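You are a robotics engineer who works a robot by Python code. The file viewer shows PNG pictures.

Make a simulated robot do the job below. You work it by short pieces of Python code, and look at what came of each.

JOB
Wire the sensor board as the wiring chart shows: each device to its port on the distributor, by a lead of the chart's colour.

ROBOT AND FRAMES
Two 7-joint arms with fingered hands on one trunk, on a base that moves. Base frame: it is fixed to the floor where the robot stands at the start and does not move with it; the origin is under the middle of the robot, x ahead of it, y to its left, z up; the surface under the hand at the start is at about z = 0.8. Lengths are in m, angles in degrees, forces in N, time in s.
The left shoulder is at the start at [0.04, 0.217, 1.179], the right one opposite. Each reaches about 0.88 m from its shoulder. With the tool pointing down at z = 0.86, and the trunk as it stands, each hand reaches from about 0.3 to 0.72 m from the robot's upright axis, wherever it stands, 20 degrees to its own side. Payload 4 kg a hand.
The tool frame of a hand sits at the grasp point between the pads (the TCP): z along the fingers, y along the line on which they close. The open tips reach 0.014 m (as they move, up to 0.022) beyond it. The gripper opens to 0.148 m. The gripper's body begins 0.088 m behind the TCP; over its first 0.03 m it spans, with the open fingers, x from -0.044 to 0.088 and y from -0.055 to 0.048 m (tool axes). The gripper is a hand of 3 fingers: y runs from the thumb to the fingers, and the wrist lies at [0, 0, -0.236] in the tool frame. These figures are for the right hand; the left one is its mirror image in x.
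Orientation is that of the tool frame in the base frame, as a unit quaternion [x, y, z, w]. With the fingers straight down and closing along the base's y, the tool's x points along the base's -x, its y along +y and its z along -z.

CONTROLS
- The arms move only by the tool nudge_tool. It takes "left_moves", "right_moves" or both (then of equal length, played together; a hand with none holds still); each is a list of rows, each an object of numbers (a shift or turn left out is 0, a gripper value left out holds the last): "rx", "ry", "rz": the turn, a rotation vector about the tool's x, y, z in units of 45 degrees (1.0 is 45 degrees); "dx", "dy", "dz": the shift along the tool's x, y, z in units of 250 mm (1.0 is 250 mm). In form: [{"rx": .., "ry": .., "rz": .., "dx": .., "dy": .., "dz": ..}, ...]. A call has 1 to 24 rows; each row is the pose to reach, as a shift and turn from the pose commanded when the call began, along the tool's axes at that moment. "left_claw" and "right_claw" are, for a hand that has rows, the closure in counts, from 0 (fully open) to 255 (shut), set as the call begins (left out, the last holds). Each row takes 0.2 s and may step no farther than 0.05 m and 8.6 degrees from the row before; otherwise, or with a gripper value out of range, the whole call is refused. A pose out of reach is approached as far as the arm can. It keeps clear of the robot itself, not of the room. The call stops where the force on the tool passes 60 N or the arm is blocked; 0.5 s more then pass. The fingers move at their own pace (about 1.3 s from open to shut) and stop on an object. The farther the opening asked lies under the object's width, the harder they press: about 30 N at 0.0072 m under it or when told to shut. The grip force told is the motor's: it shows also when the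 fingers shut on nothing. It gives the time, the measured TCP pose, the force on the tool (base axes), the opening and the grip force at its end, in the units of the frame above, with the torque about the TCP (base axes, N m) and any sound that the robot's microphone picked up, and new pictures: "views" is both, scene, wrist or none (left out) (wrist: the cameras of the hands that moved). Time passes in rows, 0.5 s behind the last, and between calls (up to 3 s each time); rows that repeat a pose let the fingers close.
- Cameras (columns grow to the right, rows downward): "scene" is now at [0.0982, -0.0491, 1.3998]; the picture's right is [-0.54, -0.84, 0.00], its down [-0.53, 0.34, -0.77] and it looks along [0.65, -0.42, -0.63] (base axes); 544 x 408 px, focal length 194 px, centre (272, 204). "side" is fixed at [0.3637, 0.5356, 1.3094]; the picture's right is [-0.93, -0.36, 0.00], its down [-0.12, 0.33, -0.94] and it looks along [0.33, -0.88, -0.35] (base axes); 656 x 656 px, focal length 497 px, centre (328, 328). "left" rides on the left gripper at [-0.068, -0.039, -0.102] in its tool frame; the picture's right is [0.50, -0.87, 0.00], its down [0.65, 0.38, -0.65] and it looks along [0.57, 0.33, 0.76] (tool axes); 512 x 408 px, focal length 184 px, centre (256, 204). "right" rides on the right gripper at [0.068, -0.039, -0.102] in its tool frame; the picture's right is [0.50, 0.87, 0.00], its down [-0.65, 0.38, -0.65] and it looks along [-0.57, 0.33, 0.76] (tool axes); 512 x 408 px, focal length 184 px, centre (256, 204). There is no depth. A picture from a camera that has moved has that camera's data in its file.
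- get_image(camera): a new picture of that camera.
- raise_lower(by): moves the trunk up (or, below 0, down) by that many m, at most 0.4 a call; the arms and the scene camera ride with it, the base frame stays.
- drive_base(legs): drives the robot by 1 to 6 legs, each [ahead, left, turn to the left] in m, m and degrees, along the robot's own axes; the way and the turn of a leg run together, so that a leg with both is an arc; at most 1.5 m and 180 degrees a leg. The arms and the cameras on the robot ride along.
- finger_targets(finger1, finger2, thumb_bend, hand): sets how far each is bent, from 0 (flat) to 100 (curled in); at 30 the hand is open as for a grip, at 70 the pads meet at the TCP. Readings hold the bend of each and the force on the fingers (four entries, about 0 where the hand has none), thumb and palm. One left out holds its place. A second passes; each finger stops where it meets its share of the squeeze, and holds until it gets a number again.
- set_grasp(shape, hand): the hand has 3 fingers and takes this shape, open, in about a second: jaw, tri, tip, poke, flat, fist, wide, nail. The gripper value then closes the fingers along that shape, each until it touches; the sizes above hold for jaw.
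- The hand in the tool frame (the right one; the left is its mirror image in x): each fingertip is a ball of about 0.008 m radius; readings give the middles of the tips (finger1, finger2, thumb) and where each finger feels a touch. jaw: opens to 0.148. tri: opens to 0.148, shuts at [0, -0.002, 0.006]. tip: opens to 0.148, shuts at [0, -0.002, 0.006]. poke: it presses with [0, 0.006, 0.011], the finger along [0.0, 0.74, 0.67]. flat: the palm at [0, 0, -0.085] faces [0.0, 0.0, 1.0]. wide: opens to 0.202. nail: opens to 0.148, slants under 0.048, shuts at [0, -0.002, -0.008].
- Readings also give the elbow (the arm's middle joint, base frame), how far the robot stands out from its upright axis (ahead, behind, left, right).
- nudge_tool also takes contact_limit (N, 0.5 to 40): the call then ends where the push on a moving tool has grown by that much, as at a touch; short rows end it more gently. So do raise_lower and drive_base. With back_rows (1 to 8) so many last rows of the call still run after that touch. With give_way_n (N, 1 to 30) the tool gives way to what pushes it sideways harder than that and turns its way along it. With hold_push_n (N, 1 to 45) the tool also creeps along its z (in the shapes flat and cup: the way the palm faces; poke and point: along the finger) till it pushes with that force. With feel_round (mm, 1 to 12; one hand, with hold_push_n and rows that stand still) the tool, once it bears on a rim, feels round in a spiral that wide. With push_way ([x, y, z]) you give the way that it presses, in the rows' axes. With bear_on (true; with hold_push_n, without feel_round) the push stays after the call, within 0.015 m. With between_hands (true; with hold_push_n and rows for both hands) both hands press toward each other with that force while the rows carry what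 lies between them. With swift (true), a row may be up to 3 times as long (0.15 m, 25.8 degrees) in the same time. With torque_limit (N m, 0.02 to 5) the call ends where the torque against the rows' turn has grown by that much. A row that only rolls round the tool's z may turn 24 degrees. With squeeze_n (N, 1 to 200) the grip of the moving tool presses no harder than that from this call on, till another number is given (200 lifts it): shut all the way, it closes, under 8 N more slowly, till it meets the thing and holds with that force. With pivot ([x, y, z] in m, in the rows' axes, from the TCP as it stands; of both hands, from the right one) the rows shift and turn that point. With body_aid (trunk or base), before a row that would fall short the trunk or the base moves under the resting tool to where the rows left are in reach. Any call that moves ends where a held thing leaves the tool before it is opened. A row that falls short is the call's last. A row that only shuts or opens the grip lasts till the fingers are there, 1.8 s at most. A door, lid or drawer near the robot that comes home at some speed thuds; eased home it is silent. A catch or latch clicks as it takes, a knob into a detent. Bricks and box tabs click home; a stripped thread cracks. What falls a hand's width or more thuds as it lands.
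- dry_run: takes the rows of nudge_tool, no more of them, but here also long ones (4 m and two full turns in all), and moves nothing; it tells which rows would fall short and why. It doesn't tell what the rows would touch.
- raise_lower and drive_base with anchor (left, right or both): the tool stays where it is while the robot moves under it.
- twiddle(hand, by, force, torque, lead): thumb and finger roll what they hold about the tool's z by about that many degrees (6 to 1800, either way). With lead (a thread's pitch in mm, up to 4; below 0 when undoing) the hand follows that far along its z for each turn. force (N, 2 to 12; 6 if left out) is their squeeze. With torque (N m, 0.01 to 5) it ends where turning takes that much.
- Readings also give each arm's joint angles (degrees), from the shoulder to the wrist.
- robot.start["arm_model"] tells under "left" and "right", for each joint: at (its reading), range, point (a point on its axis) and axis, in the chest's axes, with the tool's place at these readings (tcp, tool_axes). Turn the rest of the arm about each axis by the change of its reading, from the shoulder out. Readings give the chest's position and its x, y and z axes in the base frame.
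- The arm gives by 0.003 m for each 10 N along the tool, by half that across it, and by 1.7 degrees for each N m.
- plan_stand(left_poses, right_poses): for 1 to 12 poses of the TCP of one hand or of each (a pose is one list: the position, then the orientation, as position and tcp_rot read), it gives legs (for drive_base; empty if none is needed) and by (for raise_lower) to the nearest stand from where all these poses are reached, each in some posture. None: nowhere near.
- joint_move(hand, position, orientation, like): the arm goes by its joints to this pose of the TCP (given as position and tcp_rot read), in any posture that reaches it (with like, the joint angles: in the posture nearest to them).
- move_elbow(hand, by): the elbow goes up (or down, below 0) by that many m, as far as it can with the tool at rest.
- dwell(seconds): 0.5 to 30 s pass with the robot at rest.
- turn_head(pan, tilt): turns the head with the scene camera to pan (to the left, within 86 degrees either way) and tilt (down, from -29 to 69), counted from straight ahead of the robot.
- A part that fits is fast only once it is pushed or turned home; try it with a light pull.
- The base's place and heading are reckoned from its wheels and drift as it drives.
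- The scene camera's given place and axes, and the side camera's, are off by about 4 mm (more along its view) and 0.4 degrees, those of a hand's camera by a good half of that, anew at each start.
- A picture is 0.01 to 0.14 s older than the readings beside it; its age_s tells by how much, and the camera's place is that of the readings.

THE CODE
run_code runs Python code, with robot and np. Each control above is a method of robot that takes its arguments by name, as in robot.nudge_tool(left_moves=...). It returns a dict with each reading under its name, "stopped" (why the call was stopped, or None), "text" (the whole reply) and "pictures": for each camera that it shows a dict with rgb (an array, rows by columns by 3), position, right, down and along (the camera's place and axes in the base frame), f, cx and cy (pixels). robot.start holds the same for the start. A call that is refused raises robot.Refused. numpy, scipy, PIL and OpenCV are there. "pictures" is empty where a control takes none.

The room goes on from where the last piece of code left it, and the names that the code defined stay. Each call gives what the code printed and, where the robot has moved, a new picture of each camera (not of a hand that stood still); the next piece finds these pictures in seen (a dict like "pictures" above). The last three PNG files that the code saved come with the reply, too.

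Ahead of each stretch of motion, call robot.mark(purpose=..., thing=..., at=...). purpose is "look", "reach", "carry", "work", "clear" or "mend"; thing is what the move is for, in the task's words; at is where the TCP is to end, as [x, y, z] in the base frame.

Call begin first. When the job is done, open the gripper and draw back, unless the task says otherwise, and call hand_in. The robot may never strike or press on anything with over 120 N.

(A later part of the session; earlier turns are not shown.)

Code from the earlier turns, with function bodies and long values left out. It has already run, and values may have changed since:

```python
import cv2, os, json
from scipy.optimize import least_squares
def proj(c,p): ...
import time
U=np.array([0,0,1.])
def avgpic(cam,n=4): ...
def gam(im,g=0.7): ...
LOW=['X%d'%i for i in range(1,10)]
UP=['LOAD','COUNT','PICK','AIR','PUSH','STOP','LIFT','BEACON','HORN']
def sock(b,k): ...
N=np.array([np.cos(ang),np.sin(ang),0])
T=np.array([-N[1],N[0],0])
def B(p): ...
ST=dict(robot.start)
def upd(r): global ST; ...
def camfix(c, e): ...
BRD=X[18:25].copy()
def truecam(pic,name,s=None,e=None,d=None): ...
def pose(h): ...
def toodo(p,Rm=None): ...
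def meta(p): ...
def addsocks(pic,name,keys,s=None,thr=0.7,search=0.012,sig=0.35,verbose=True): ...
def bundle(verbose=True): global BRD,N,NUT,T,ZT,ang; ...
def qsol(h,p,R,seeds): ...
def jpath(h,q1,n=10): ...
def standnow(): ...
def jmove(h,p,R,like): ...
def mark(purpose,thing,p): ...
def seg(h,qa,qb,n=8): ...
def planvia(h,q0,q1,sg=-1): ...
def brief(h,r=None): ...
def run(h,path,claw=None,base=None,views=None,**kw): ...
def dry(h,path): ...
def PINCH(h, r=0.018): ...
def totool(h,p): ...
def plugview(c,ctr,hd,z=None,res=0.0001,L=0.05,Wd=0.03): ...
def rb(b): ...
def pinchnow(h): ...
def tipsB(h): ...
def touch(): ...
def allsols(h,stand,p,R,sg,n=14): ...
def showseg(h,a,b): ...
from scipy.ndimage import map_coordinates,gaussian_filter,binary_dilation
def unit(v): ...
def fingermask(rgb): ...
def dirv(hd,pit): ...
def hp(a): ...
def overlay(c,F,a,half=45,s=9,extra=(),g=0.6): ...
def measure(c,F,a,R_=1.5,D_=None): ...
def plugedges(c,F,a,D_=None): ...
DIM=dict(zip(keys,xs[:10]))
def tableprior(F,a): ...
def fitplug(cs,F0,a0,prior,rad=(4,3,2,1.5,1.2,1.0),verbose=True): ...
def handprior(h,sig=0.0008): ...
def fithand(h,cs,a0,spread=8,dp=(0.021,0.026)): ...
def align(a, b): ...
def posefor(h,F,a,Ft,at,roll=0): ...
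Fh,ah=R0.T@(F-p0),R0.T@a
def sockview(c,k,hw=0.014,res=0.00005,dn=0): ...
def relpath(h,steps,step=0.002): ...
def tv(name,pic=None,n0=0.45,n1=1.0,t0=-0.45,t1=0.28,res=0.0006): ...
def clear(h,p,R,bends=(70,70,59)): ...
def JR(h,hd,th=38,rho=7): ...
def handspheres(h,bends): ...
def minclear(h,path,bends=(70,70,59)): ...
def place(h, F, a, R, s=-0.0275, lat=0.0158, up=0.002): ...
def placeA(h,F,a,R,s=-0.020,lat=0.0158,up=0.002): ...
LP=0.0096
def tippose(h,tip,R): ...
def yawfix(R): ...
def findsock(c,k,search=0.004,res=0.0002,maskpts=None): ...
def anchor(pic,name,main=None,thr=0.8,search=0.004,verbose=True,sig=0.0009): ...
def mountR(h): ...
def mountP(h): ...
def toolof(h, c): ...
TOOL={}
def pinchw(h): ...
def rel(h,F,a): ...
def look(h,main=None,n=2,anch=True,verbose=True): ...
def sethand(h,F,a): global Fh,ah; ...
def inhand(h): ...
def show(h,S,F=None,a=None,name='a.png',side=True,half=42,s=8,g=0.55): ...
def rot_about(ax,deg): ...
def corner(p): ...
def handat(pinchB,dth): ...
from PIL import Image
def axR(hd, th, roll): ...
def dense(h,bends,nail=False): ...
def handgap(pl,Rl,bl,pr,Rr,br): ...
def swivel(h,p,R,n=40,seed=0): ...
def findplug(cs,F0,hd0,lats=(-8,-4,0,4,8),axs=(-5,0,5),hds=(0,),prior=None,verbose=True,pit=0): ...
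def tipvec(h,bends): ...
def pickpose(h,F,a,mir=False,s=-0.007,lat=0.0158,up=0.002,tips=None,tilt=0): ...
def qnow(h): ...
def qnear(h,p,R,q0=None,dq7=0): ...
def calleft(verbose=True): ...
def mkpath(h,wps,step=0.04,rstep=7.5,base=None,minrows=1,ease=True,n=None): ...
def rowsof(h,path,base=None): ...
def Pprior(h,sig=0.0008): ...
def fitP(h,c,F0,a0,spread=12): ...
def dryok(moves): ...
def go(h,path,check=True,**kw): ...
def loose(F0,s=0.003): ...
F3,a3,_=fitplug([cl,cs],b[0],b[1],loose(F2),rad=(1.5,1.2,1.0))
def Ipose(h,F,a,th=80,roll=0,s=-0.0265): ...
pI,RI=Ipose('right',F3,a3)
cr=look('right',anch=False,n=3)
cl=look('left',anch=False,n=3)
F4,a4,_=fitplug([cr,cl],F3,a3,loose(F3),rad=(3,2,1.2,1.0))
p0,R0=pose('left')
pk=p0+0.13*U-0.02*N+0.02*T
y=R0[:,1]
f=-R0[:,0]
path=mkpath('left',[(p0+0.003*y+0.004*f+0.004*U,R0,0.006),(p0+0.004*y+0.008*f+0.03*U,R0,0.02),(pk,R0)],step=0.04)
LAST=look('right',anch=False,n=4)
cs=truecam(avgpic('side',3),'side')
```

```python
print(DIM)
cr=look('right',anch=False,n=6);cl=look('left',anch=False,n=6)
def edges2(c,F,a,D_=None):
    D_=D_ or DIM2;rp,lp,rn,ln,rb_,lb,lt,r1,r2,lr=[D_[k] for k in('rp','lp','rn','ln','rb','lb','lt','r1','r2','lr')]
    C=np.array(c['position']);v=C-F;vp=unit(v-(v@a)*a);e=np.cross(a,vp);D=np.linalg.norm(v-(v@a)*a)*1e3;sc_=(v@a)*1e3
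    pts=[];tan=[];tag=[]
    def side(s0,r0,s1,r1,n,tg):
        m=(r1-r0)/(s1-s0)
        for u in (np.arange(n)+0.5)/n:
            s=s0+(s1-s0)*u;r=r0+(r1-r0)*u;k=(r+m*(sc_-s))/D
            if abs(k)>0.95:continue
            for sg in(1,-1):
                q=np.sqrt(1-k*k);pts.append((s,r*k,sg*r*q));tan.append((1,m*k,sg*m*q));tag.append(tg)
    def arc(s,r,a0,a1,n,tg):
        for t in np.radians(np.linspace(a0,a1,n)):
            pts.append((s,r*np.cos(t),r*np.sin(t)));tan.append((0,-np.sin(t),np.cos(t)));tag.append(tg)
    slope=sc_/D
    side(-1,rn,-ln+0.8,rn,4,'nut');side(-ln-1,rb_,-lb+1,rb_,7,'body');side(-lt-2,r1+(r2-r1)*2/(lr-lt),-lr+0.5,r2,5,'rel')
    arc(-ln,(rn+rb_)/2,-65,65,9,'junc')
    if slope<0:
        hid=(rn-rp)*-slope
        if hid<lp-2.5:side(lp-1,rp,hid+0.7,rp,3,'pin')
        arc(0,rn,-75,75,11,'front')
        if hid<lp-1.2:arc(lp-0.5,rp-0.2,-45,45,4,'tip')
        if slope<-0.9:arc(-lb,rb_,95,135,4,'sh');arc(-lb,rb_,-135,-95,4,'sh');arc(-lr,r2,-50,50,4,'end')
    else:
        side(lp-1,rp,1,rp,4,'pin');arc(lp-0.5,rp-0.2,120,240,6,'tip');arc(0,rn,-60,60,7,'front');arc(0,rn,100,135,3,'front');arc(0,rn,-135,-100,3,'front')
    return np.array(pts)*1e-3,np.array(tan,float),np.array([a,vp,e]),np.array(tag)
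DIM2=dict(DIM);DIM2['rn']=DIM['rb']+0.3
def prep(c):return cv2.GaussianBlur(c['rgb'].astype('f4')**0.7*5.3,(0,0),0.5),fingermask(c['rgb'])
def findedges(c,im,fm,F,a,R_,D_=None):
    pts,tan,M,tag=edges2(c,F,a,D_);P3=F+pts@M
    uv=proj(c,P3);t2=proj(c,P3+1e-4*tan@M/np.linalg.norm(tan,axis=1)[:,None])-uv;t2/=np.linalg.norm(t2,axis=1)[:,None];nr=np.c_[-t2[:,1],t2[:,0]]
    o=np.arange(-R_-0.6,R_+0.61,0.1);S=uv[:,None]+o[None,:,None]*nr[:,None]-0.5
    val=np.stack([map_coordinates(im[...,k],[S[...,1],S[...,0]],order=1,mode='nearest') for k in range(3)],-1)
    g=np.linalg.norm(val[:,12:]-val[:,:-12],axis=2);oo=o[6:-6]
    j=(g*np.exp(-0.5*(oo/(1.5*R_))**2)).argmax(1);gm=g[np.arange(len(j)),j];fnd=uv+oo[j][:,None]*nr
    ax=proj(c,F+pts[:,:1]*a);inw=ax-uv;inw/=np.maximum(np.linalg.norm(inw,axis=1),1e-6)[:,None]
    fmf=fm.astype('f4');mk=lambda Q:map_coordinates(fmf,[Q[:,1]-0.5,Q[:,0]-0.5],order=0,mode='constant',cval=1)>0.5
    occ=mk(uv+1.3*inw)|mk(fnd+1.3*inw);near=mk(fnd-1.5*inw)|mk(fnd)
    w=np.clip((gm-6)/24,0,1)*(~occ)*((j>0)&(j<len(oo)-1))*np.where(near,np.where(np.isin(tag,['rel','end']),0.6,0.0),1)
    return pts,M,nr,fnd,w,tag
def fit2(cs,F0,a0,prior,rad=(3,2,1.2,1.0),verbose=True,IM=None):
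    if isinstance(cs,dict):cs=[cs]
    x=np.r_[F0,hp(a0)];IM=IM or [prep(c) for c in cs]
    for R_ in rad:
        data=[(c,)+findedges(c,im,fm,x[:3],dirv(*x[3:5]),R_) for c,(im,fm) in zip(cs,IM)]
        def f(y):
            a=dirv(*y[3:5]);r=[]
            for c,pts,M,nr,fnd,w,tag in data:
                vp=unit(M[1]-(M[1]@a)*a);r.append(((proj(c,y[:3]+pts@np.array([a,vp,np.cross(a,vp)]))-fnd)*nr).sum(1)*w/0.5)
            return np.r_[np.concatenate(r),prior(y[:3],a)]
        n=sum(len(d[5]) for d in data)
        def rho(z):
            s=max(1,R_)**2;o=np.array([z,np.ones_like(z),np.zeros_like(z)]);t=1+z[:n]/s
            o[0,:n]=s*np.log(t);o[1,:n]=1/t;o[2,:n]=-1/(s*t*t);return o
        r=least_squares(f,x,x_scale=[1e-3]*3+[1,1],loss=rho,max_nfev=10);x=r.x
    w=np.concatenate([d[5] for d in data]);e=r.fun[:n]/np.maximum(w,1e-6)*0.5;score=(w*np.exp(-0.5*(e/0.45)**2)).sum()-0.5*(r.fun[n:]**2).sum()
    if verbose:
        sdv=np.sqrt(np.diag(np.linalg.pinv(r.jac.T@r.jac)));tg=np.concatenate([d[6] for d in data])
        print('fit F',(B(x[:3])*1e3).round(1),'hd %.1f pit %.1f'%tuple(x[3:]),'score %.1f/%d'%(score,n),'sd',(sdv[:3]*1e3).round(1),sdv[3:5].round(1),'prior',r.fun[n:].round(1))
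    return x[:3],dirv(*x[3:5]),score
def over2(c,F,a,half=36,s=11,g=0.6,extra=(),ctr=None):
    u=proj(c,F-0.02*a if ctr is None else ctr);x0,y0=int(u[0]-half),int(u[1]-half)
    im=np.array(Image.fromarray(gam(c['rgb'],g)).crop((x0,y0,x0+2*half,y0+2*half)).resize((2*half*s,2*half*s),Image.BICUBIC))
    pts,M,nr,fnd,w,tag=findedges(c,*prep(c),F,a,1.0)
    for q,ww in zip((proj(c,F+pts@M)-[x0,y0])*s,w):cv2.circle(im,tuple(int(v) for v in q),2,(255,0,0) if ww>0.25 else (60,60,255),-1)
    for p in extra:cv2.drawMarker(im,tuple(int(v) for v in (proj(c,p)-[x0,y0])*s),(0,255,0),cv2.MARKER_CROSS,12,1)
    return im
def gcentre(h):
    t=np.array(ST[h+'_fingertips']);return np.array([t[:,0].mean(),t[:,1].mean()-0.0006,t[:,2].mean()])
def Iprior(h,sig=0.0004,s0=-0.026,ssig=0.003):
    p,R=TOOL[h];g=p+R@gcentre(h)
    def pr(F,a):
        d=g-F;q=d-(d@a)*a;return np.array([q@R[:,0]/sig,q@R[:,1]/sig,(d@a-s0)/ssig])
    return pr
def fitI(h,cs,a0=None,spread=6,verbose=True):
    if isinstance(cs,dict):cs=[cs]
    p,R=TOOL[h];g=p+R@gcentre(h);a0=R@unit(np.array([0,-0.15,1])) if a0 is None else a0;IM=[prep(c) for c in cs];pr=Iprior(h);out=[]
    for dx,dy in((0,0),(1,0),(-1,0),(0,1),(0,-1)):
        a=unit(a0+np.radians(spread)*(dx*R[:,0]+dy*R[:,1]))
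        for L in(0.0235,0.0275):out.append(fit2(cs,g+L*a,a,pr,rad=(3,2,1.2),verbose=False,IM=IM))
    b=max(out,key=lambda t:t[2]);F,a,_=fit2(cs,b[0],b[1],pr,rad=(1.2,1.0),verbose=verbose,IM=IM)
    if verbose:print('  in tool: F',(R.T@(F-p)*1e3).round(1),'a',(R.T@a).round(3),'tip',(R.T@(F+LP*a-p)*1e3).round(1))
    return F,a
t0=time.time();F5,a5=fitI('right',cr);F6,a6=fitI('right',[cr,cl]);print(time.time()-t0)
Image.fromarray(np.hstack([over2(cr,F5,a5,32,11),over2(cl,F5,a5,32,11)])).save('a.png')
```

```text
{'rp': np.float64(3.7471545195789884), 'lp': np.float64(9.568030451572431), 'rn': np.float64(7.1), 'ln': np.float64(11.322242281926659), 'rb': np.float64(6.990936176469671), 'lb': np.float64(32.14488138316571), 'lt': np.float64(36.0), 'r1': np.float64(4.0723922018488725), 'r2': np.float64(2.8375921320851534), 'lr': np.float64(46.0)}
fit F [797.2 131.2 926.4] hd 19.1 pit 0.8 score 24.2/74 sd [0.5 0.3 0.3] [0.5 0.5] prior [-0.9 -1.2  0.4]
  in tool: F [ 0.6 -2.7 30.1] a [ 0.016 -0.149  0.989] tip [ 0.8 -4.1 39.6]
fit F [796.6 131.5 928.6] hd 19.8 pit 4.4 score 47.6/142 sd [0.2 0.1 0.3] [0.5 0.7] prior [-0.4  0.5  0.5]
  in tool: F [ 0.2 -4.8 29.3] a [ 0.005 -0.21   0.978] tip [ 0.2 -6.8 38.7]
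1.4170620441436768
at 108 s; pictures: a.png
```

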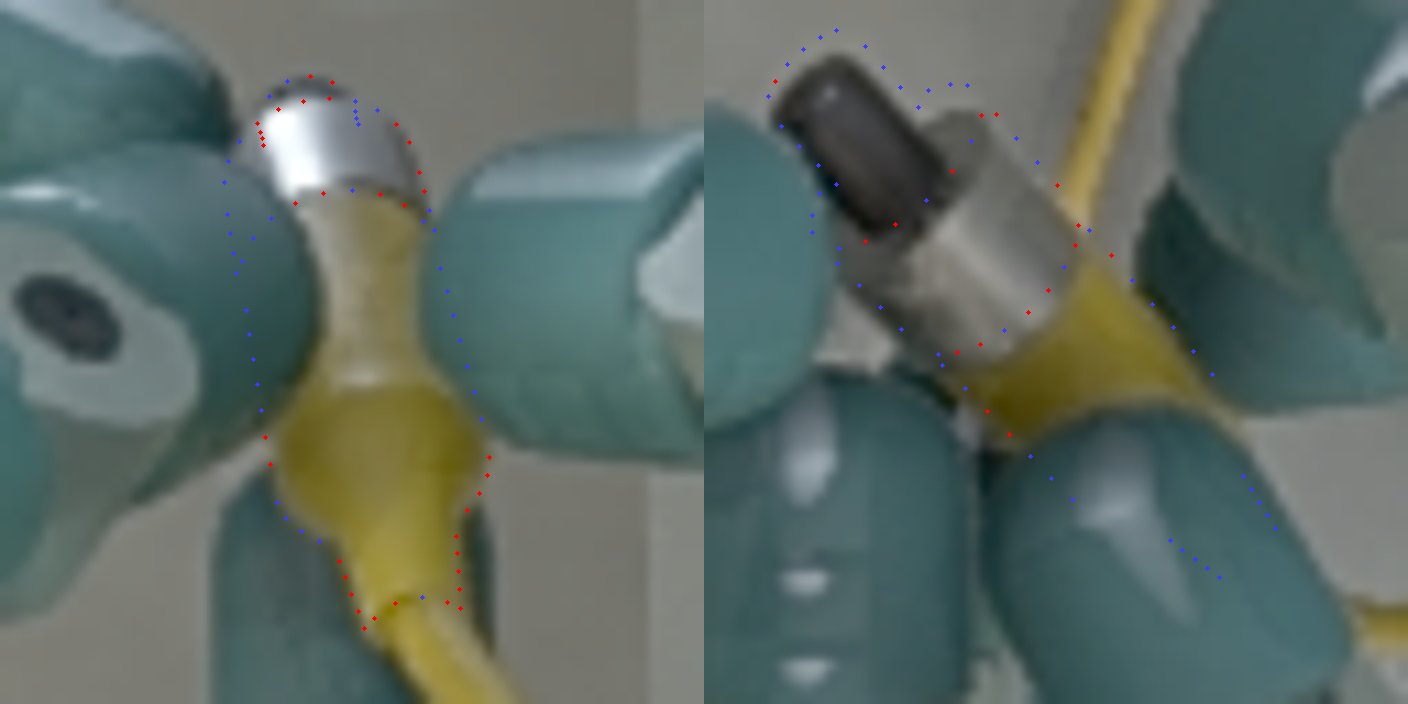

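```python
def edges2(c,F,a,D_=None):
    D_=D_ or DIM2;rp,lp,rn,ln,rb_,lb,lt,r1,r2,lr=[D_[k] for k in('rp','lp','rn','ln','rb','lb','lt','r1','r2','lr')]
    C=np.array(c['position']);v=C-F;vp=unit(v-(v@a)*a);e=np.cross(a,vp);D=np.linalg.norm(v-(v@a)*a)*1e3;sc_=(v@a)*1e3
    pts=[];tan=[];tag=[]
    def side(s0,r0,s1,r1,n,tg):
        m=(r1-r0)/(s1-s0)
        for u in (np.arange(n)+0.5)/n:
            s=s0+(s1-s0)*u;r=r0+(r1-r0)*u;k=(r+m*(sc_-s))/D
            if abs(k)>0.95:continue
            for sg in(1,-1):
                q=np.sqrt(1-k*k);pts.append((s,r*k,sg*r*q));tan.append((1,m*k,sg*m*q));tag.append(tg)
    def arc(s,r,a0,a1,n,tg):
        for t in np.radians(np.linspace(a0,a1,n)):
            pts.append((s,r*np.cos(t),r*np.sin(t)));tan.append((0,-np.sin(t),np.cos(t)));tag.append(tg)
    slope=sc_/D
    side(-1,rn,-ln+0.8,rn,4,'nut');side(-ln-1,rb_,-lb+1,rb_,7,'body');side(-lt-2,r1+(r2-r1)*2/(lr-lt),-lr+0.5,r2,5,'rel')
    arc(-ln,(rn+rb_)/2,-65,65,9,'junc')
    if slope<0:
        hid=(rn-rp)*-slope;hs=np.sqrt(rn*rn-rp*rp)*-slope
        if hs<lp-2.5:side(lp-1,rp,hs+0.7,rp,3,'pin')
        arc(0,rn,-75,75,11,'front')
        if hid<lp-1.2:arc(lp-0.5,rp-0.2,-45,45,4,'tip')
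        if slope<-0.9:arc(-lb,rb_,95,135,4,'sh');arc(-lb,rb_,-135,-95,4,'sh');arc(-lr,r2,-50,50,4,'end')
    else:
        side(lp-1,rp,1,rp,4,'pin');arc(lp-0.5,rp-0.2,120,240,6,'tip');arc(0,rn,-60,60,7,'front');arc(0,rn,100,135,3,'front');arc(0,rn,-135,-100,3,'front')
    return np.array(pts)*1e-3,np.array(tan,float),np.array([a,vp,e]),np.array(tag)
p0,R0=pose('left');path=mkpath('left',[(p0+0.002*y+0.004*f+0.025*U,R0,0.02),(pk,R0)],step=0.04)
mark('clear','yellow lead for X1',pk);r=run('left',path)
LAST=look('right',anch=False,n=5);F5,a5=fitI('right',LAST);sethand('right',F5,a5)
Image.fromarray(over2(LAST,F5,a5,32,11)).save('a.png')
def aim(h,S,gap,R=None,roll=0):
    # tool pose that puts the pin tip 'gap' before S with the plug along N
    R=pose(h)[1] if R is None else R;Q=rot_about(N,roll)@align(R@ah,N);R2=Q@R
    return S-(gap+LP)*N-R2@Fh,R2
S=sock(BRD,'X1');tg=aim('right',S,0.025)
path=mkpath('right',[(tg[0]-0.035*N+0.012*U,tg[1]),tg+(0.025,)],step=0.035);print(len(path),minclear('right',path,(68,68,68)),clear('right',aim('right',S,-LP)[0],tg[1],(68,68,68)))
mark('carry','yellow lead to X1',aim('right',S,-LP)[0])
r=go('right',path)
LAST=look('right',main='X1',n=5);F5,a5=fitI('right',LAST);print('tip-socket',(B(F5+LP*a5-S)*1e3).round(1))
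Image.fromarray(over2(LAST,F5,a5,45,9,extra=[S],ctr=F5)).save('b.png')
```

```text
t 109.9 stop: None | left B [0.771 0.157 1.07 ] F [-0.  -0.6  0. ] Tq [-0.03  0.02  0.  ] w 0.0218 gf 0.1 bend [69.0, 69.0, 57.0] ff [0.0, 0.0, 0.0, 0.0, 0.0, 0.1]
   tips [[-0.0083, 0.0041, 0.0055], [0.0079, 0.0052, 0.006], [0.0004, -0.0322, 0.0058]] q [109.7, 1.0, -101.5, 58.9, -103.7, 110.4, -59.6]
fit F [797.5 131.8 927. ] hd 20.7 pit 1.5 score 20.5/68 sd [0.5 0.3 0.3] [0.6 0.6] prior [-0.8 -1.   0.5]
  in tool: F [-0.2 -3.3 30.3] a [-0.012 -0.161  0.987] tip [-0.3 -4.9 39.8]
6 {'dist': 48.2, 'dev': 84.9, 'plate': 84.2, 'table': 34.1} {'dist': 13.6, 'dev': 56.9, 'plate': 49.6, 'table': 34.1}
every row is in reach
right fingertips at the last pose, as now bent (base frame): [[0.909, -0.112, 0.856], [0.917, -0.091, 0.857], [0.916, -0.102, 0.873]]
t 111.5 stop: None | right B [0.893 0.175 0.865] F [-0.8  0.3  0.2] Tq [ 0.01 -0.01  0.  ] w 0.0099 gf 17.8 bend [68.0, 68.0, 68.0] ff [16.8, 18.6, 0.1, 0.0, 17.4, 0.0]
   tips [[0.0109, 0.0073, 0.0053], [-0.0111, 0.006, 0.005], [-0.0002, -0.0117, 0.0069]] q [41.4, 6.0, -63.3, 77.8, -19.4, -70.6, -80.4]
anchor X1(0.95 1.4 -2.0) X2(0.98 1.2 -2.2) LOAD(0.95 1.4 -1.4) shift [ 0.8 -1.1  1.7]
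fit F [923.2 172.9 864.2] hd -1.1 pit -1.4 score 19.1/68 sd [0.6 0.3 0.4] [0.6 0.7] prior [-1.2 -1.5  0.4]
  in tool: F [ 0.4 -2.8 30.3] a [ 0.002 -0.133  0.991] tip [ 0.4 -4.  39.8]
tip-socket [-26.   -1.3   3.1]
at 112 s; pictures: scene, right, left, side, a.png, b.png
```

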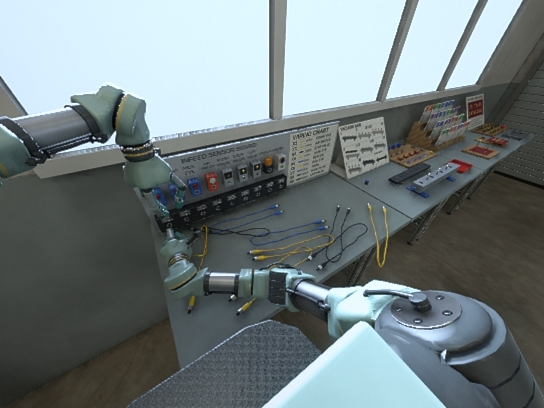

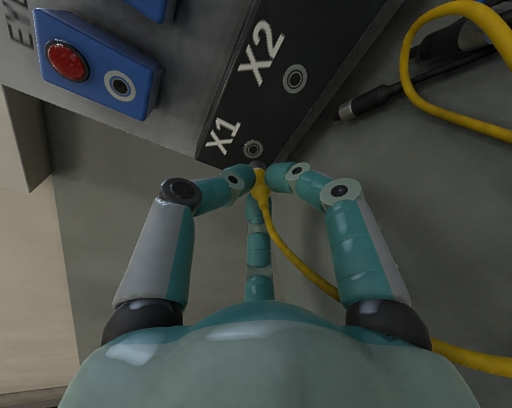

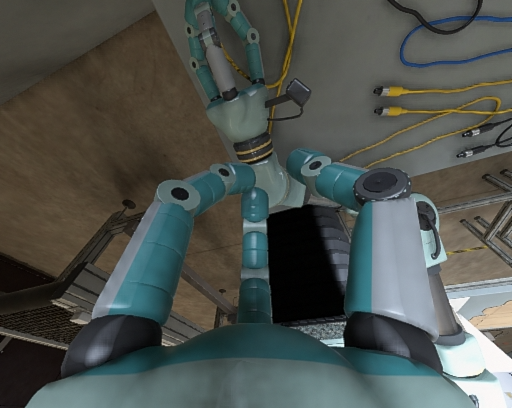

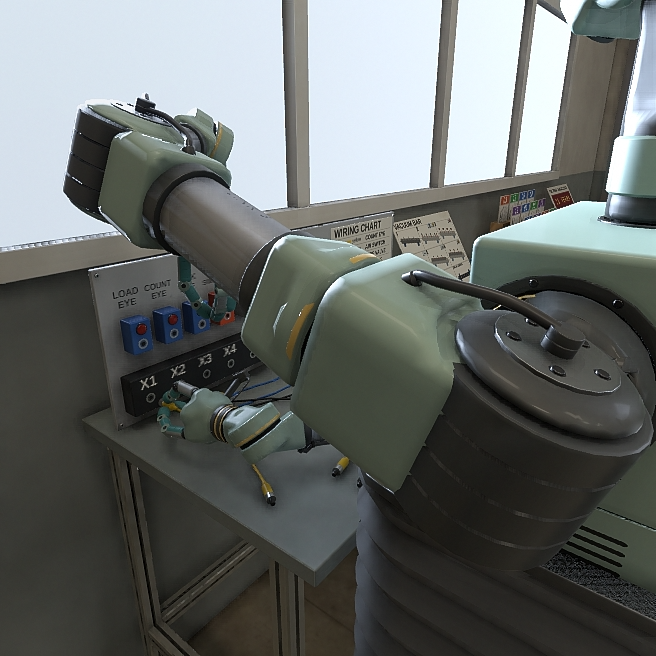

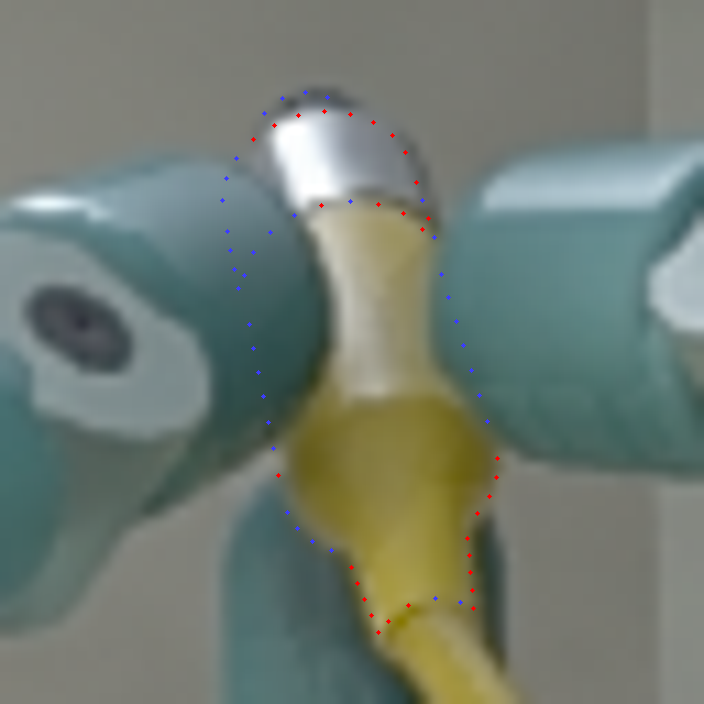

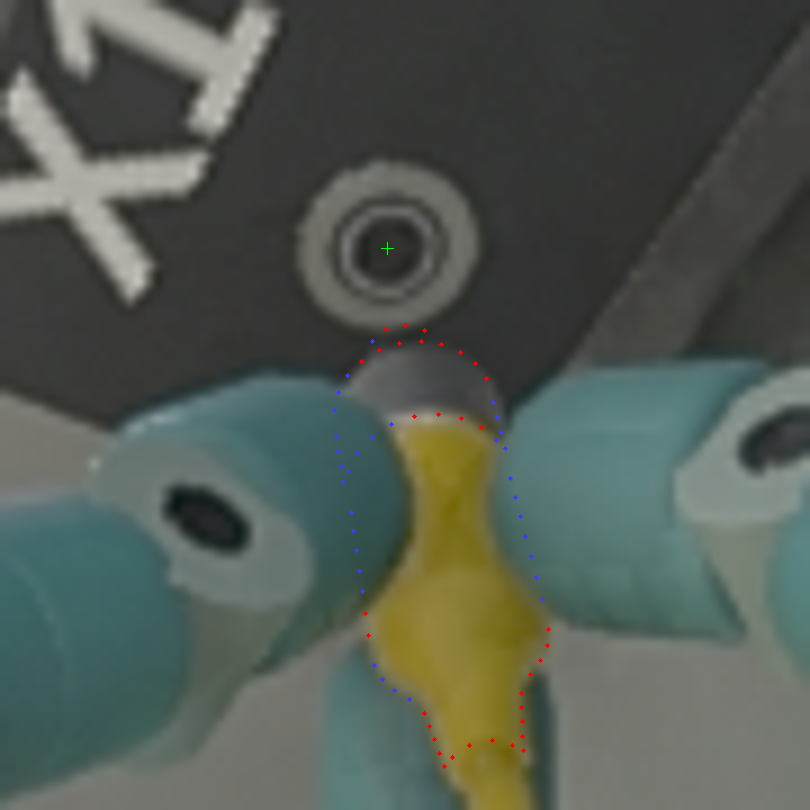

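```python
GC=np.array([0.0002,0.0005,0.0057])
def gcentre(h):return GC*[1 if h=='right' else -1,1,1]
def aimrel(h,S,gap,turn=True):
    # relative to the anchored tool pose; returned in the frame of the readings
    pa,Ra=TOOL[h];p,R=pose(h);Q=align(Ra@ah,N) if turn else np.eye(3);a=Q@Ra@ah
    pt=S-gap*N-LP*a-Q@Ra@Fh
    return p+(pt-pa),Q@R
F5,a5=fitI('right',LAST);sethand('right',F5,a5);print('tip-socket',(B(F5+LP*a5-S)*1e3).round(1))
tg=aimrel('right',S,0.004)
r=run('right',mkpath('right',[(tg[0]-0.010*N,tg[1]),tg],step=0.008))
LAST=look('right',n=5);F5,a5=fitI('right',LAST);print('tip-socket',(B(F5+LP*a5-S)*1e3).round(1))
Image.fromarray(over2(LAST,F5,a5,36,11,extra=[S],ctr=F5)).save('b.png')
```

```text
fit F [923.5 172.9 863.8] hd -1.1 pit -1.9 score 21.2/68 sd [0.6 0.3 0.4] [0.6 0.7] prior [-0.3 -0.5  0.3]
  in tool: F [ 0.4 -2.4 30.6] a [ 0.001 -0.126  0.992] tip [ 0.4 -3.6 40.1]
tip-socket [-25.7  -1.2   2.7]
t 112.9 stop: None | right B [0.914 0.177 0.861] F [ 0.2 -0.4  0.2] Tq [-0.    0.01  0.  ] w 0.0099 gf 17.6 bend [68.0, 68.0, 67.0] ff [16.4, 18.3, 0.0, 0.0, 17.2, 0.0]
   tips [[0.0109, 0.0073, 0.0053], [-0.0111, 0.006, 0.005], [-0.0002, -0.0117, 0.0069]] q [43.7, 5.1, -64.9, 70.7, -23.9, -64.7, -76.5]
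anchor X2(0.96 1.0 -1.0) LOAD(0.92 1.0 -0.4) shift [ 0.4 -0.8  0.6]
fit F [945.  174.7 859.6] hd 0.5 pit -0.1 score 18.9/68 sd [0.6 0.3 0.4] [0.7 0.6] prior [-0.4 -0.4  0.4]
  in tool: F [ 0.3 -2.4 30.4] a [-0.003 -0.122  0.993] tip [ 0.2 -3.6 40. ]
tip-socket [-4.2  0.8 -1.2]
at 113 s; pictures: scene, right, side, b.png
```

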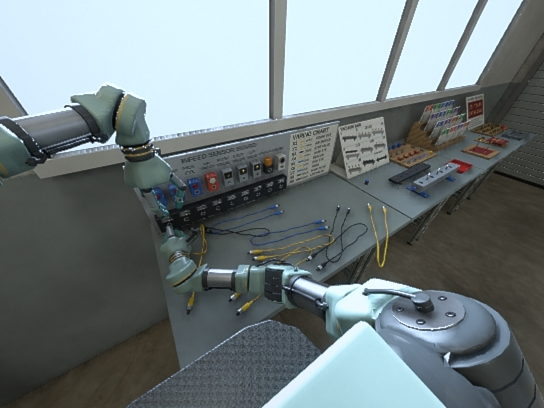

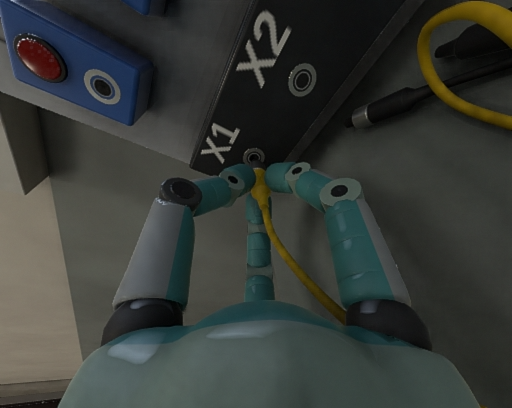

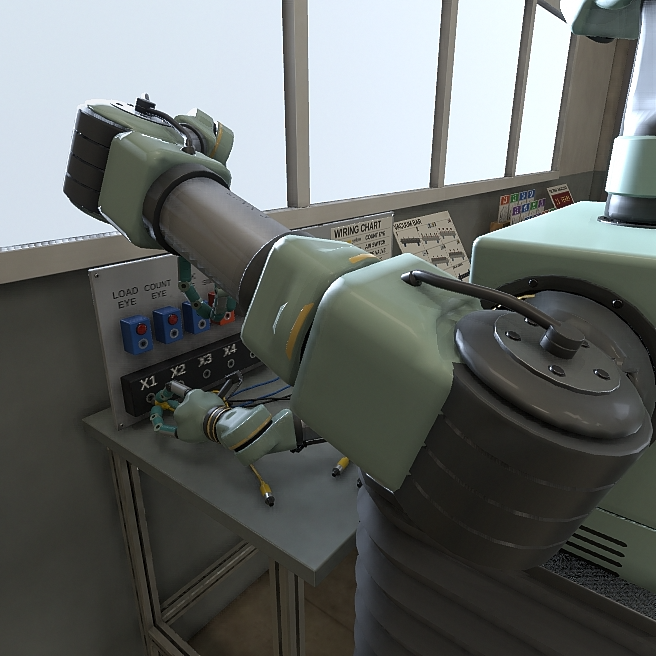

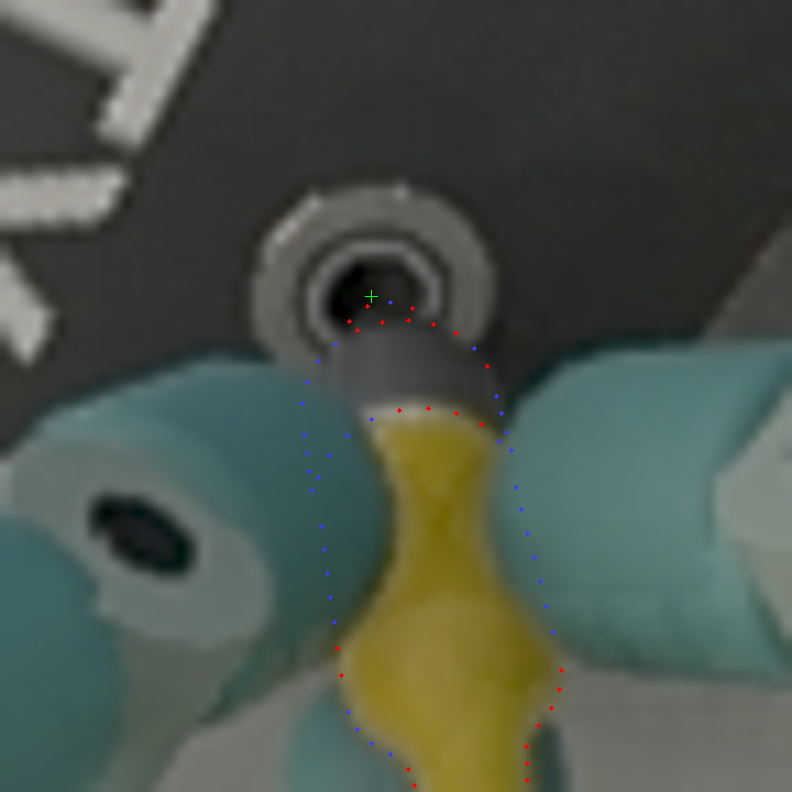

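```python
def plugmask(c,F,a,grow=1.2):
    m=np.zeros(c['rgb'].shape[:2],'u1');e1=unit(np.cross(a,U));e2=np.cross(a,e1);t=np.linspace(0,2*np.pi,24)
    for (s0,r0),(s1,r1) in(((0.0098,0.0039),(0,0.0039)),((0,0.0074),(-0.034,0.0074)),((-0.034,0.0045),(-0.05,0.0035))):
        P_=np.r_[F+s0*a+r0*(np.outer(np.cos(t),e1)+np.outer(np.sin(t),e2)),F+s1*a+r1*(np.outer(np.cos(t),e1)+np.outer(np.sin(t),e2))]
        cv2.fillConvexPoly(m,cv2.convexHull(((proj(c,P_)-0.5)*16).round().astype('i4')),1,shift=4)
    return m>0
def findsockm(c,k,occ,search=0.003,res=0.0002):
    p=sock(BRD,k);h0=0.012;hw=search+h0
    a=np.arange(-hw,hw+1e-9,res);G=p-a[None,:,None]*T-a[:,None,None]*U
    uv=(proj(c,G)-0.5).astype('f4');u0=proj(c,p)
    im=cv2.remap(c['rgb'].astype('f4').mean(2),uv[...,0],uv[...,1],cv2.INTER_LINEAR)
    w=(cv2.remap(binary_dilation(occ,iterations=1).astype('f4'),uv[...,0],uv[...,1],cv2.INTER_LINEAR)<0.05).astype('f4')
    nb=int(round(h0/res));body=1.05 if k in('PUSH','STOP','LIFT') else 1.3 if k=='HORN' else (0.65 if k in UP[:4] else 0.25)
    b2=np.arange(-2*nb,2*nb+1)*res;r2=np.hypot(b2[None],b2[:,None])
    tp=np.select([r2<0.0043,r2<0.0053,r2<0.0064,r2<0.0096],[0.15,1.1,body,1],body).astype('f4')
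    J=np.c_[proj(c,p-res*T)-u0,proj(c,p-res*U)-u0];Si=J.T@J/0.62**2
    kk=np.arange(-nb,nb+1);xx,yy=np.meshgrid(kk,kk);K=np.exp(-0.5*(Si[0,0]*xx*xx+2*Si[0,1]*xx*yy+Si[1,1]*yy*yy));K/=K.sum()
    tp=np.ascontiguousarray(cv2.filter2D(tp,-1,K.astype('f4'))[nb:3*nb+1,nb:3*nb+1]);disc=(np.hypot(xx,yy)<=nb).astype('f4')
    cc_=lambda A,Bm:cv2.matchTemplate(A,Bm,cv2.TM_CCORR)
    n=cc_(w,disc)+1e-6;mi=cc_(w*im,disc)/n;mt=cc_(w,tp*disc)/n
    s=(cc_(w*im,tp*disc)/n-mi*mt)/np.sqrt(np.maximum(1e-6,(cc_(w*im*im,disc)/n-mi**2)*(cc_(w,tp*tp*disc)/n-mt**2)))
    i,j=np.unravel_index(s.argmax(),s.shape)
    if i in(0,len(s)-1) or j in(0,len(s)-1):return None
    q=p-(j*res-search)*T-(i*res-search)*U
    return proj(c,q),float(s.max()),q-p,float(n[i,j]/disc.sum())
def lookI(h,k,n=5,verbose=True,search=0.004,refit=True):
    global LAST
    pic=avgpic(h,n);c=truecam(pic,h);TOOL[h]=toolof(h,c);c['pic']=pic
    if refit:F,a=fitI(h,c,a0=TOOL[h][1]@ah,spread=4,verbose=verbose);sethand(h,F,a)
    F,a=inhand(h);occ=plugmask(c,F,a)|fingermask(c['rgb']);ob=[]
    for kk in LOW+UP:
        if kk in DONE or np.linalg.norm(sock(BRD,kk)-c['position'])>0.25 or (sock(BRD,kk)-c['position'])@c['along']<0.02:continue
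        u=proj(c,sock(BRD,kk))
        if not(14<u[0]<498 and 14<u[1]<394):continue
        f=findsockm(c,kk,occ,search) if kk==k else findsock(c,kk,search)
        if f and f[1]>(0.7 if kk==k else 0.85):ob.append((kk,f))
    def fn(d):
        c2=dict(c);c2['position']=c['position']+d
        return np.concatenate([(proj(c2,sock(BRD,kk))-f[0])/(0.15 if kk==k else 0.7) for kk,f in ob]+[d/0.001])
    d=least_squares(fn,np.zeros(3),x_scale=1e-3).x;c['position']=c['position']+d;TOOL[h]=toolof(h,c);c['obs']=ob;LAST=c
    F,a=inhand(h);e=B(F+LP*a-sock(BRD,k))*1e3
    if verbose:print('anchor',' '.join('%s(%.2f %.1f %.1f)'%(kk,f[1],f[2]@T*1e3,f[2][2]*1e3) for kk,f in ob),'shift',(B(d)*1e3).round(1));print('tip-socket',e.round(1),'hd,pit',np.round(hp(a),1))
    return e
DONE=[]
e=lookI('right','X1');F5,a5=inhand('right')
Image.fromarray(over2(LAST,F5,a5,36,11,extra=[S],ctr=F5)).save('b.png')
```

```text
fit F [944.6 175.4 859. ] hd 0.3 pit -0.2 score 19.7/68 sd [0.6 0.3 0.4] [0.8 0.6] prior [-0.4 -0.5  0.3]
  in tool: F [ 0.4 -2.4 30.5] a [ 0.001 -0.122  0.993] tip [ 0.4 -3.5 40. ]
anchor X1(0.88 1.0 -0.6) X2(0.96 1.0 -1.0) LOAD(0.92 1.0 -0.4) shift [ 0.3 -0.9  0.5]
tip-socket [-4.3  0.6 -1.4] hd,pit [ 0.3 -0.2]
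at 113 s; pictures: b.png
```

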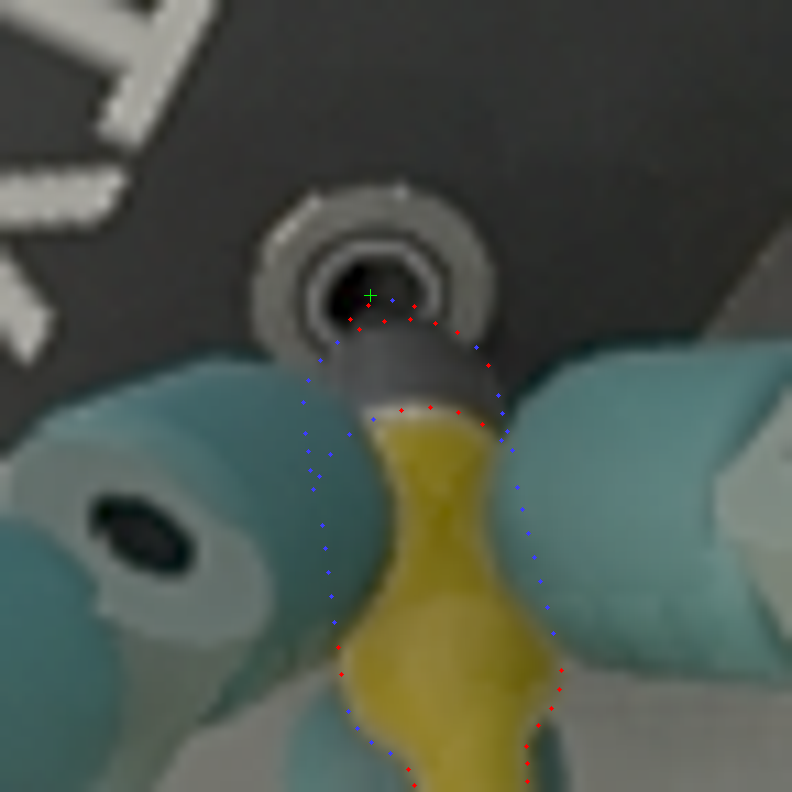

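```python
def pushin(h,e,extra=0.003,limit=12,k=0.85,step=0.002):
    g=-e[0]*1e-3;first=max(0.0003,g-0.003)
    path=relpath(h,[(first,-k*e[1]*1e-3,-k*e[2]*1e-3),(g-first+LP+extra,0,0)],step=step)
    return run(h,path,contact_limit=limit)
mark('work','yellow lead into X1',aim('right',S,-LP)[0])
r=pushin('right',e);print(r['text'][:1500])
e=lookI('right','X1');F5,a5=inhand('right')
Image.fromarray(over2(LAST,F5,a5,36,11,extra=[S],ctr=F5)).save('b.png')
```

```text
t 115.6 stop: stopped in row 9 (right hand): the force on the tool changed by as much as was asked; the commanded pose now lies on the row's line, as far along as the tool got | right B [0.926 0.175 0.861] F [-1.5 -0.5  1.1] Tq [-0.02  0.02 -0.04] w 0.0104 gf 24.7 bend [68.0, 68.0, 67.0] ff [23.6, 23.7, 0.1, 0.1, 25.5, 0.0]
   tips [[0.0111, 0.0058, 0.0051], [-0.0111, 0.006, 0.005], [-0.0003, -0.0112, 0.0046]] q [45.1, 4.1, -65.0, 67.3, -24.6, -62.6, -75.7]
clock: 115.6
left_position: [0.787, -0.0807, 1.0708]
left_tcp_rot: [0.062, 0.998, -0.001, 0.003]
left_force: [-0.3, -0.1, 0.2]
left_torque: [0.0, 0.01, -0.02]
left_width: 0.0218
left_grasp_force: 0.2
left_shape: fingers
left_bend: [69.0, 69.0, 57.0]
left_finger forces: [0.0, 0.0, 0.1, 0.0, 0.1, 0.0]
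left_fingertips: [[-0.0083, 0.0041, 0.0055], [0.0079, 0.0052, 0.006], [0.0004, -0.0322, 0.0058]]
left_joint angles: [109.7, 1.1, -101.5, 59.1, -103.7, 110.3, -59.4]
left_elbow: [0.6744, 0.1827, 1.2919]
right_position: [0.941, -0.1092, 0.8611]
right_tcp_rot: [-0.447, 0.602, -0.533, 0.392]
right_force: [-1.6, 0.0, 1.1]
right_torque: [-0.01, 0.02, -0.04]
right_width: 0.0104
right_grasp_force: 24.7
right_shape: jaw
right_bend: [68.0, 68.0, 67.0]
right_finger forces: [23.6, 23.7, 0.1, 0.1, 25.5, 0.0]
right_fingertips: [[0.0111, 0.0058, 0.0051], [-0.0111, 0.006, 0.005], [-0.0003, -0.0112, 0.0046]]
right_touch: [[0.0071, 0.0041, 0.0044], [-0.0068, 0.0039, 0.0055], [0.0003, -0.0063, 0.006]]
right_joint angles: [45.1, 4.1, -65.0, 67.3, -24.6, -62.6, -75.7]
right_elbow: [0.4796, -0.1887, 0.9254]
right joints allow a turn about the tool's z of: [130.0, -160.0]
trunk travel left (down, up): [-0.347, 0.159]
robot x, y, heading: [0.2458, 0.1103, -17.2]
stands out: [0.745, 0.276, 0.276, 0.294]
chest position: [0.2541, 0.1088, 1.1753]
chest axes: [[0.9548, -0.2974, -0.0049], [0.2974, 0.9548, 0.0003], [0.0047, -0.0017, 1.0]]
head pan, tilt: [-32.5, 39.0]
stopped in row 9 (right hand): the force on
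fit F [957.4 174.2 861.6] hd -2.0 pit 3.7 score 19.8/68 sd [0.6 0.2 0.4] [0.5 0.7] prior [0.1 0.2 0.4]
  in tool: F [ 1.1 -4.2 30. ] a [ 0.038 -0.186  0.982] tip [ 1.5 -6.  39.5]
anchor X1(0.93 0.2 -0.2) X2(0.98 0.6 -1.0) LOAD(0.90 0.2 -1.2) shift [-0.9 -0.7  0.6]
tip-socket [ 7.3 -0.8  2.1] hd,pit [-2.   3.7]
at 116 s; pictures: scene, right, side, b.png
```

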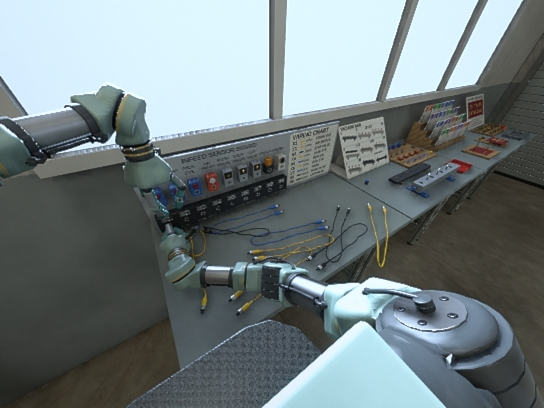

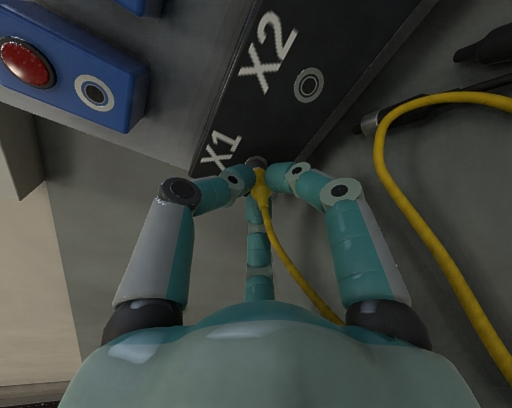

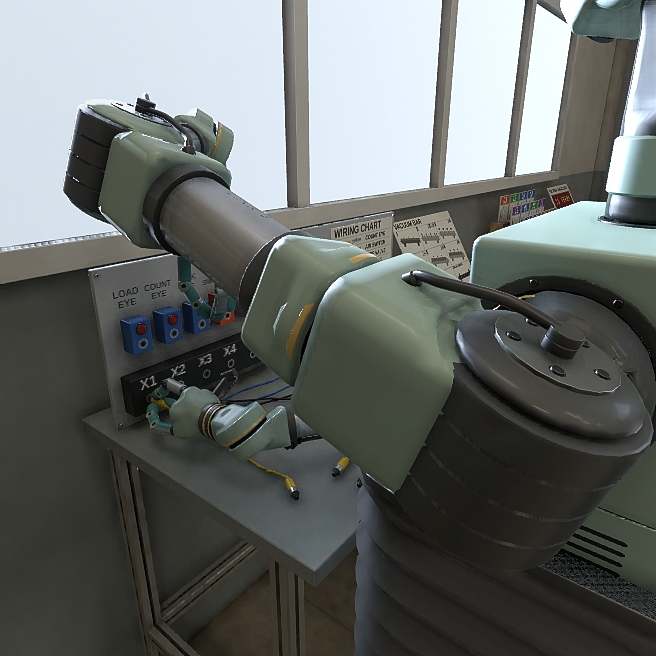

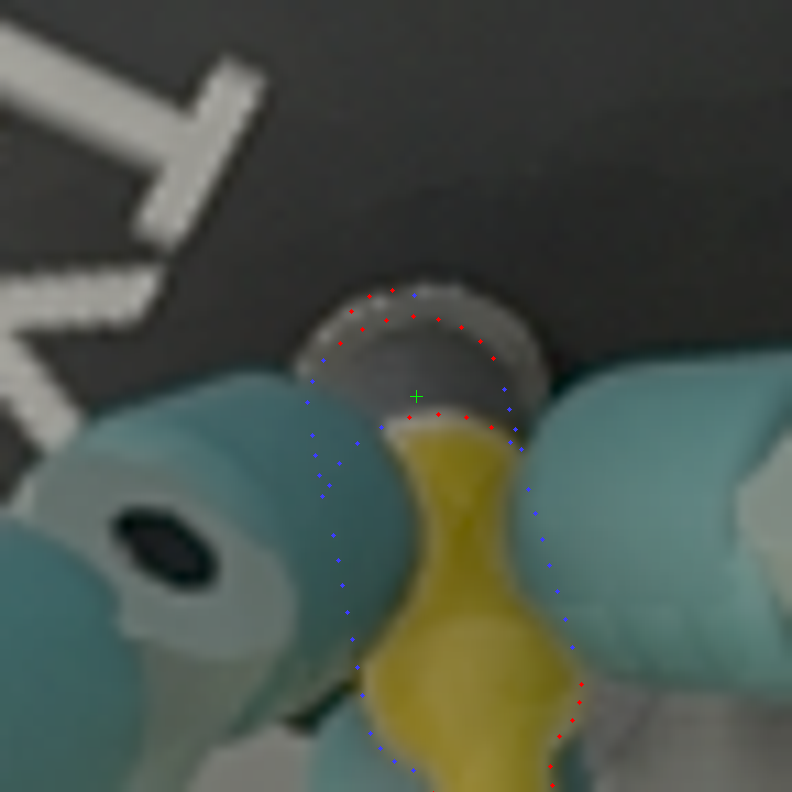

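```python
print(r['text'][1450:]);print([k for k in r.keys()])
```

```text
39.0]
stopped in row 9 (right hand): the force on the tool changed by as much as was asked; the commanded pose now lies on the row's line, as far along as the tool got
['stopped', 'text', 'clock', 'left_position', 'left_tcp_rot', 'left_force', 'left_torque', 'left_width', 'left_grasp_force', 'left_shape', 'left_bend', 'left_finger forces', 'left_fingertips', 'left_joint angles', 'left_elbow', 'right_position', 'right_tcp_rot', 'right_force', 'right_torque', 'right_width', 'right_grasp_force', 'right_shape', 'right_bend', 'right_finger forces', 'right_fingertips', 'right_touch', 'right_joint angles', 'right_elbow', "right joints allow a turn about the tool's z of", 'trunk travel left (down, up)', 'robot x, y, heading', 'stands out', 'chest position', 'chest axes', 'head pan, tilt', 'stopped in row 9 (right hand)', 'pictures']
at 116 s; pictures: none, as the robot has not moved
```

```python
def heard(r):
    return [l for l in r['text'].split('\n') if l.startswith('heard') or 'click' in l or 'thud' in l or 'sank' in l or 'went' in l]
def press(h,force,n=6,**kw):
    p,R=pose(h);r=run(h,[(p,R)]*n,hold_push_n=force,push_way=[float(v) for v in R.T@N],**kw)
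    print('moved',(B(pose(h)[0]-p)*1e3).round(1),'mean F',B(np.array(ST[h+'_mean force'])).round(1),heard(r));return r
r=press('right',20)
e=lookI('right','X1');F5,a5=inhand('right')
Image.fromarray(over2(LAST,F5,a5,36,11,extra=[S],ctr=F5)).save('b.png')
```

```text
t 117.5 stop: None | right B [0.93  0.176 0.86 ] F [-21.1  -2.9   3.8] Tq [ 0.02 -0.04 -0.04] w 0.0116 gf 25.6 bend [68.0, 68.0, 67.0] ff [27.5, 27.0, 0.0, 0.0, 28.9, 0.0]
   tips [[0.011, 0.0074, 0.0041], [-0.0111, 0.006, 0.005], [-0.0003, -0.0112, 0.0046]] q [46.0, 3.5, -65.2, 64.9, -24.9, -61.2, -75.2]
moved [ 3.3  0.4 -0.7] mean F [-13.5  -1.4   2.5] ['heard: snap']
fit F [959.2 174.7 861.5] hd -0.6 pit 2.0 score 16.9/68 sd [0.6 0.3 0.3] [0.7 0.6] prior [-0.6 -0.5  0.8]
  in tool: F [ 0.8 -3.  28.9] a [ 0.014 -0.157  0.987] tip [ 0.9 -4.5 38.4]
anchor X1(0.93 1.0 -0.2) X2(0.98 1.0 -0.6) LOAD(0.90 0.8 -0.2) shift [ 0.1 -0.9  0.2]
tip-socket [10.1 -0.3  1.2] hd,pit [-0.6  2. ]
at 118 s; pictures: scene, right, side, b.png
```

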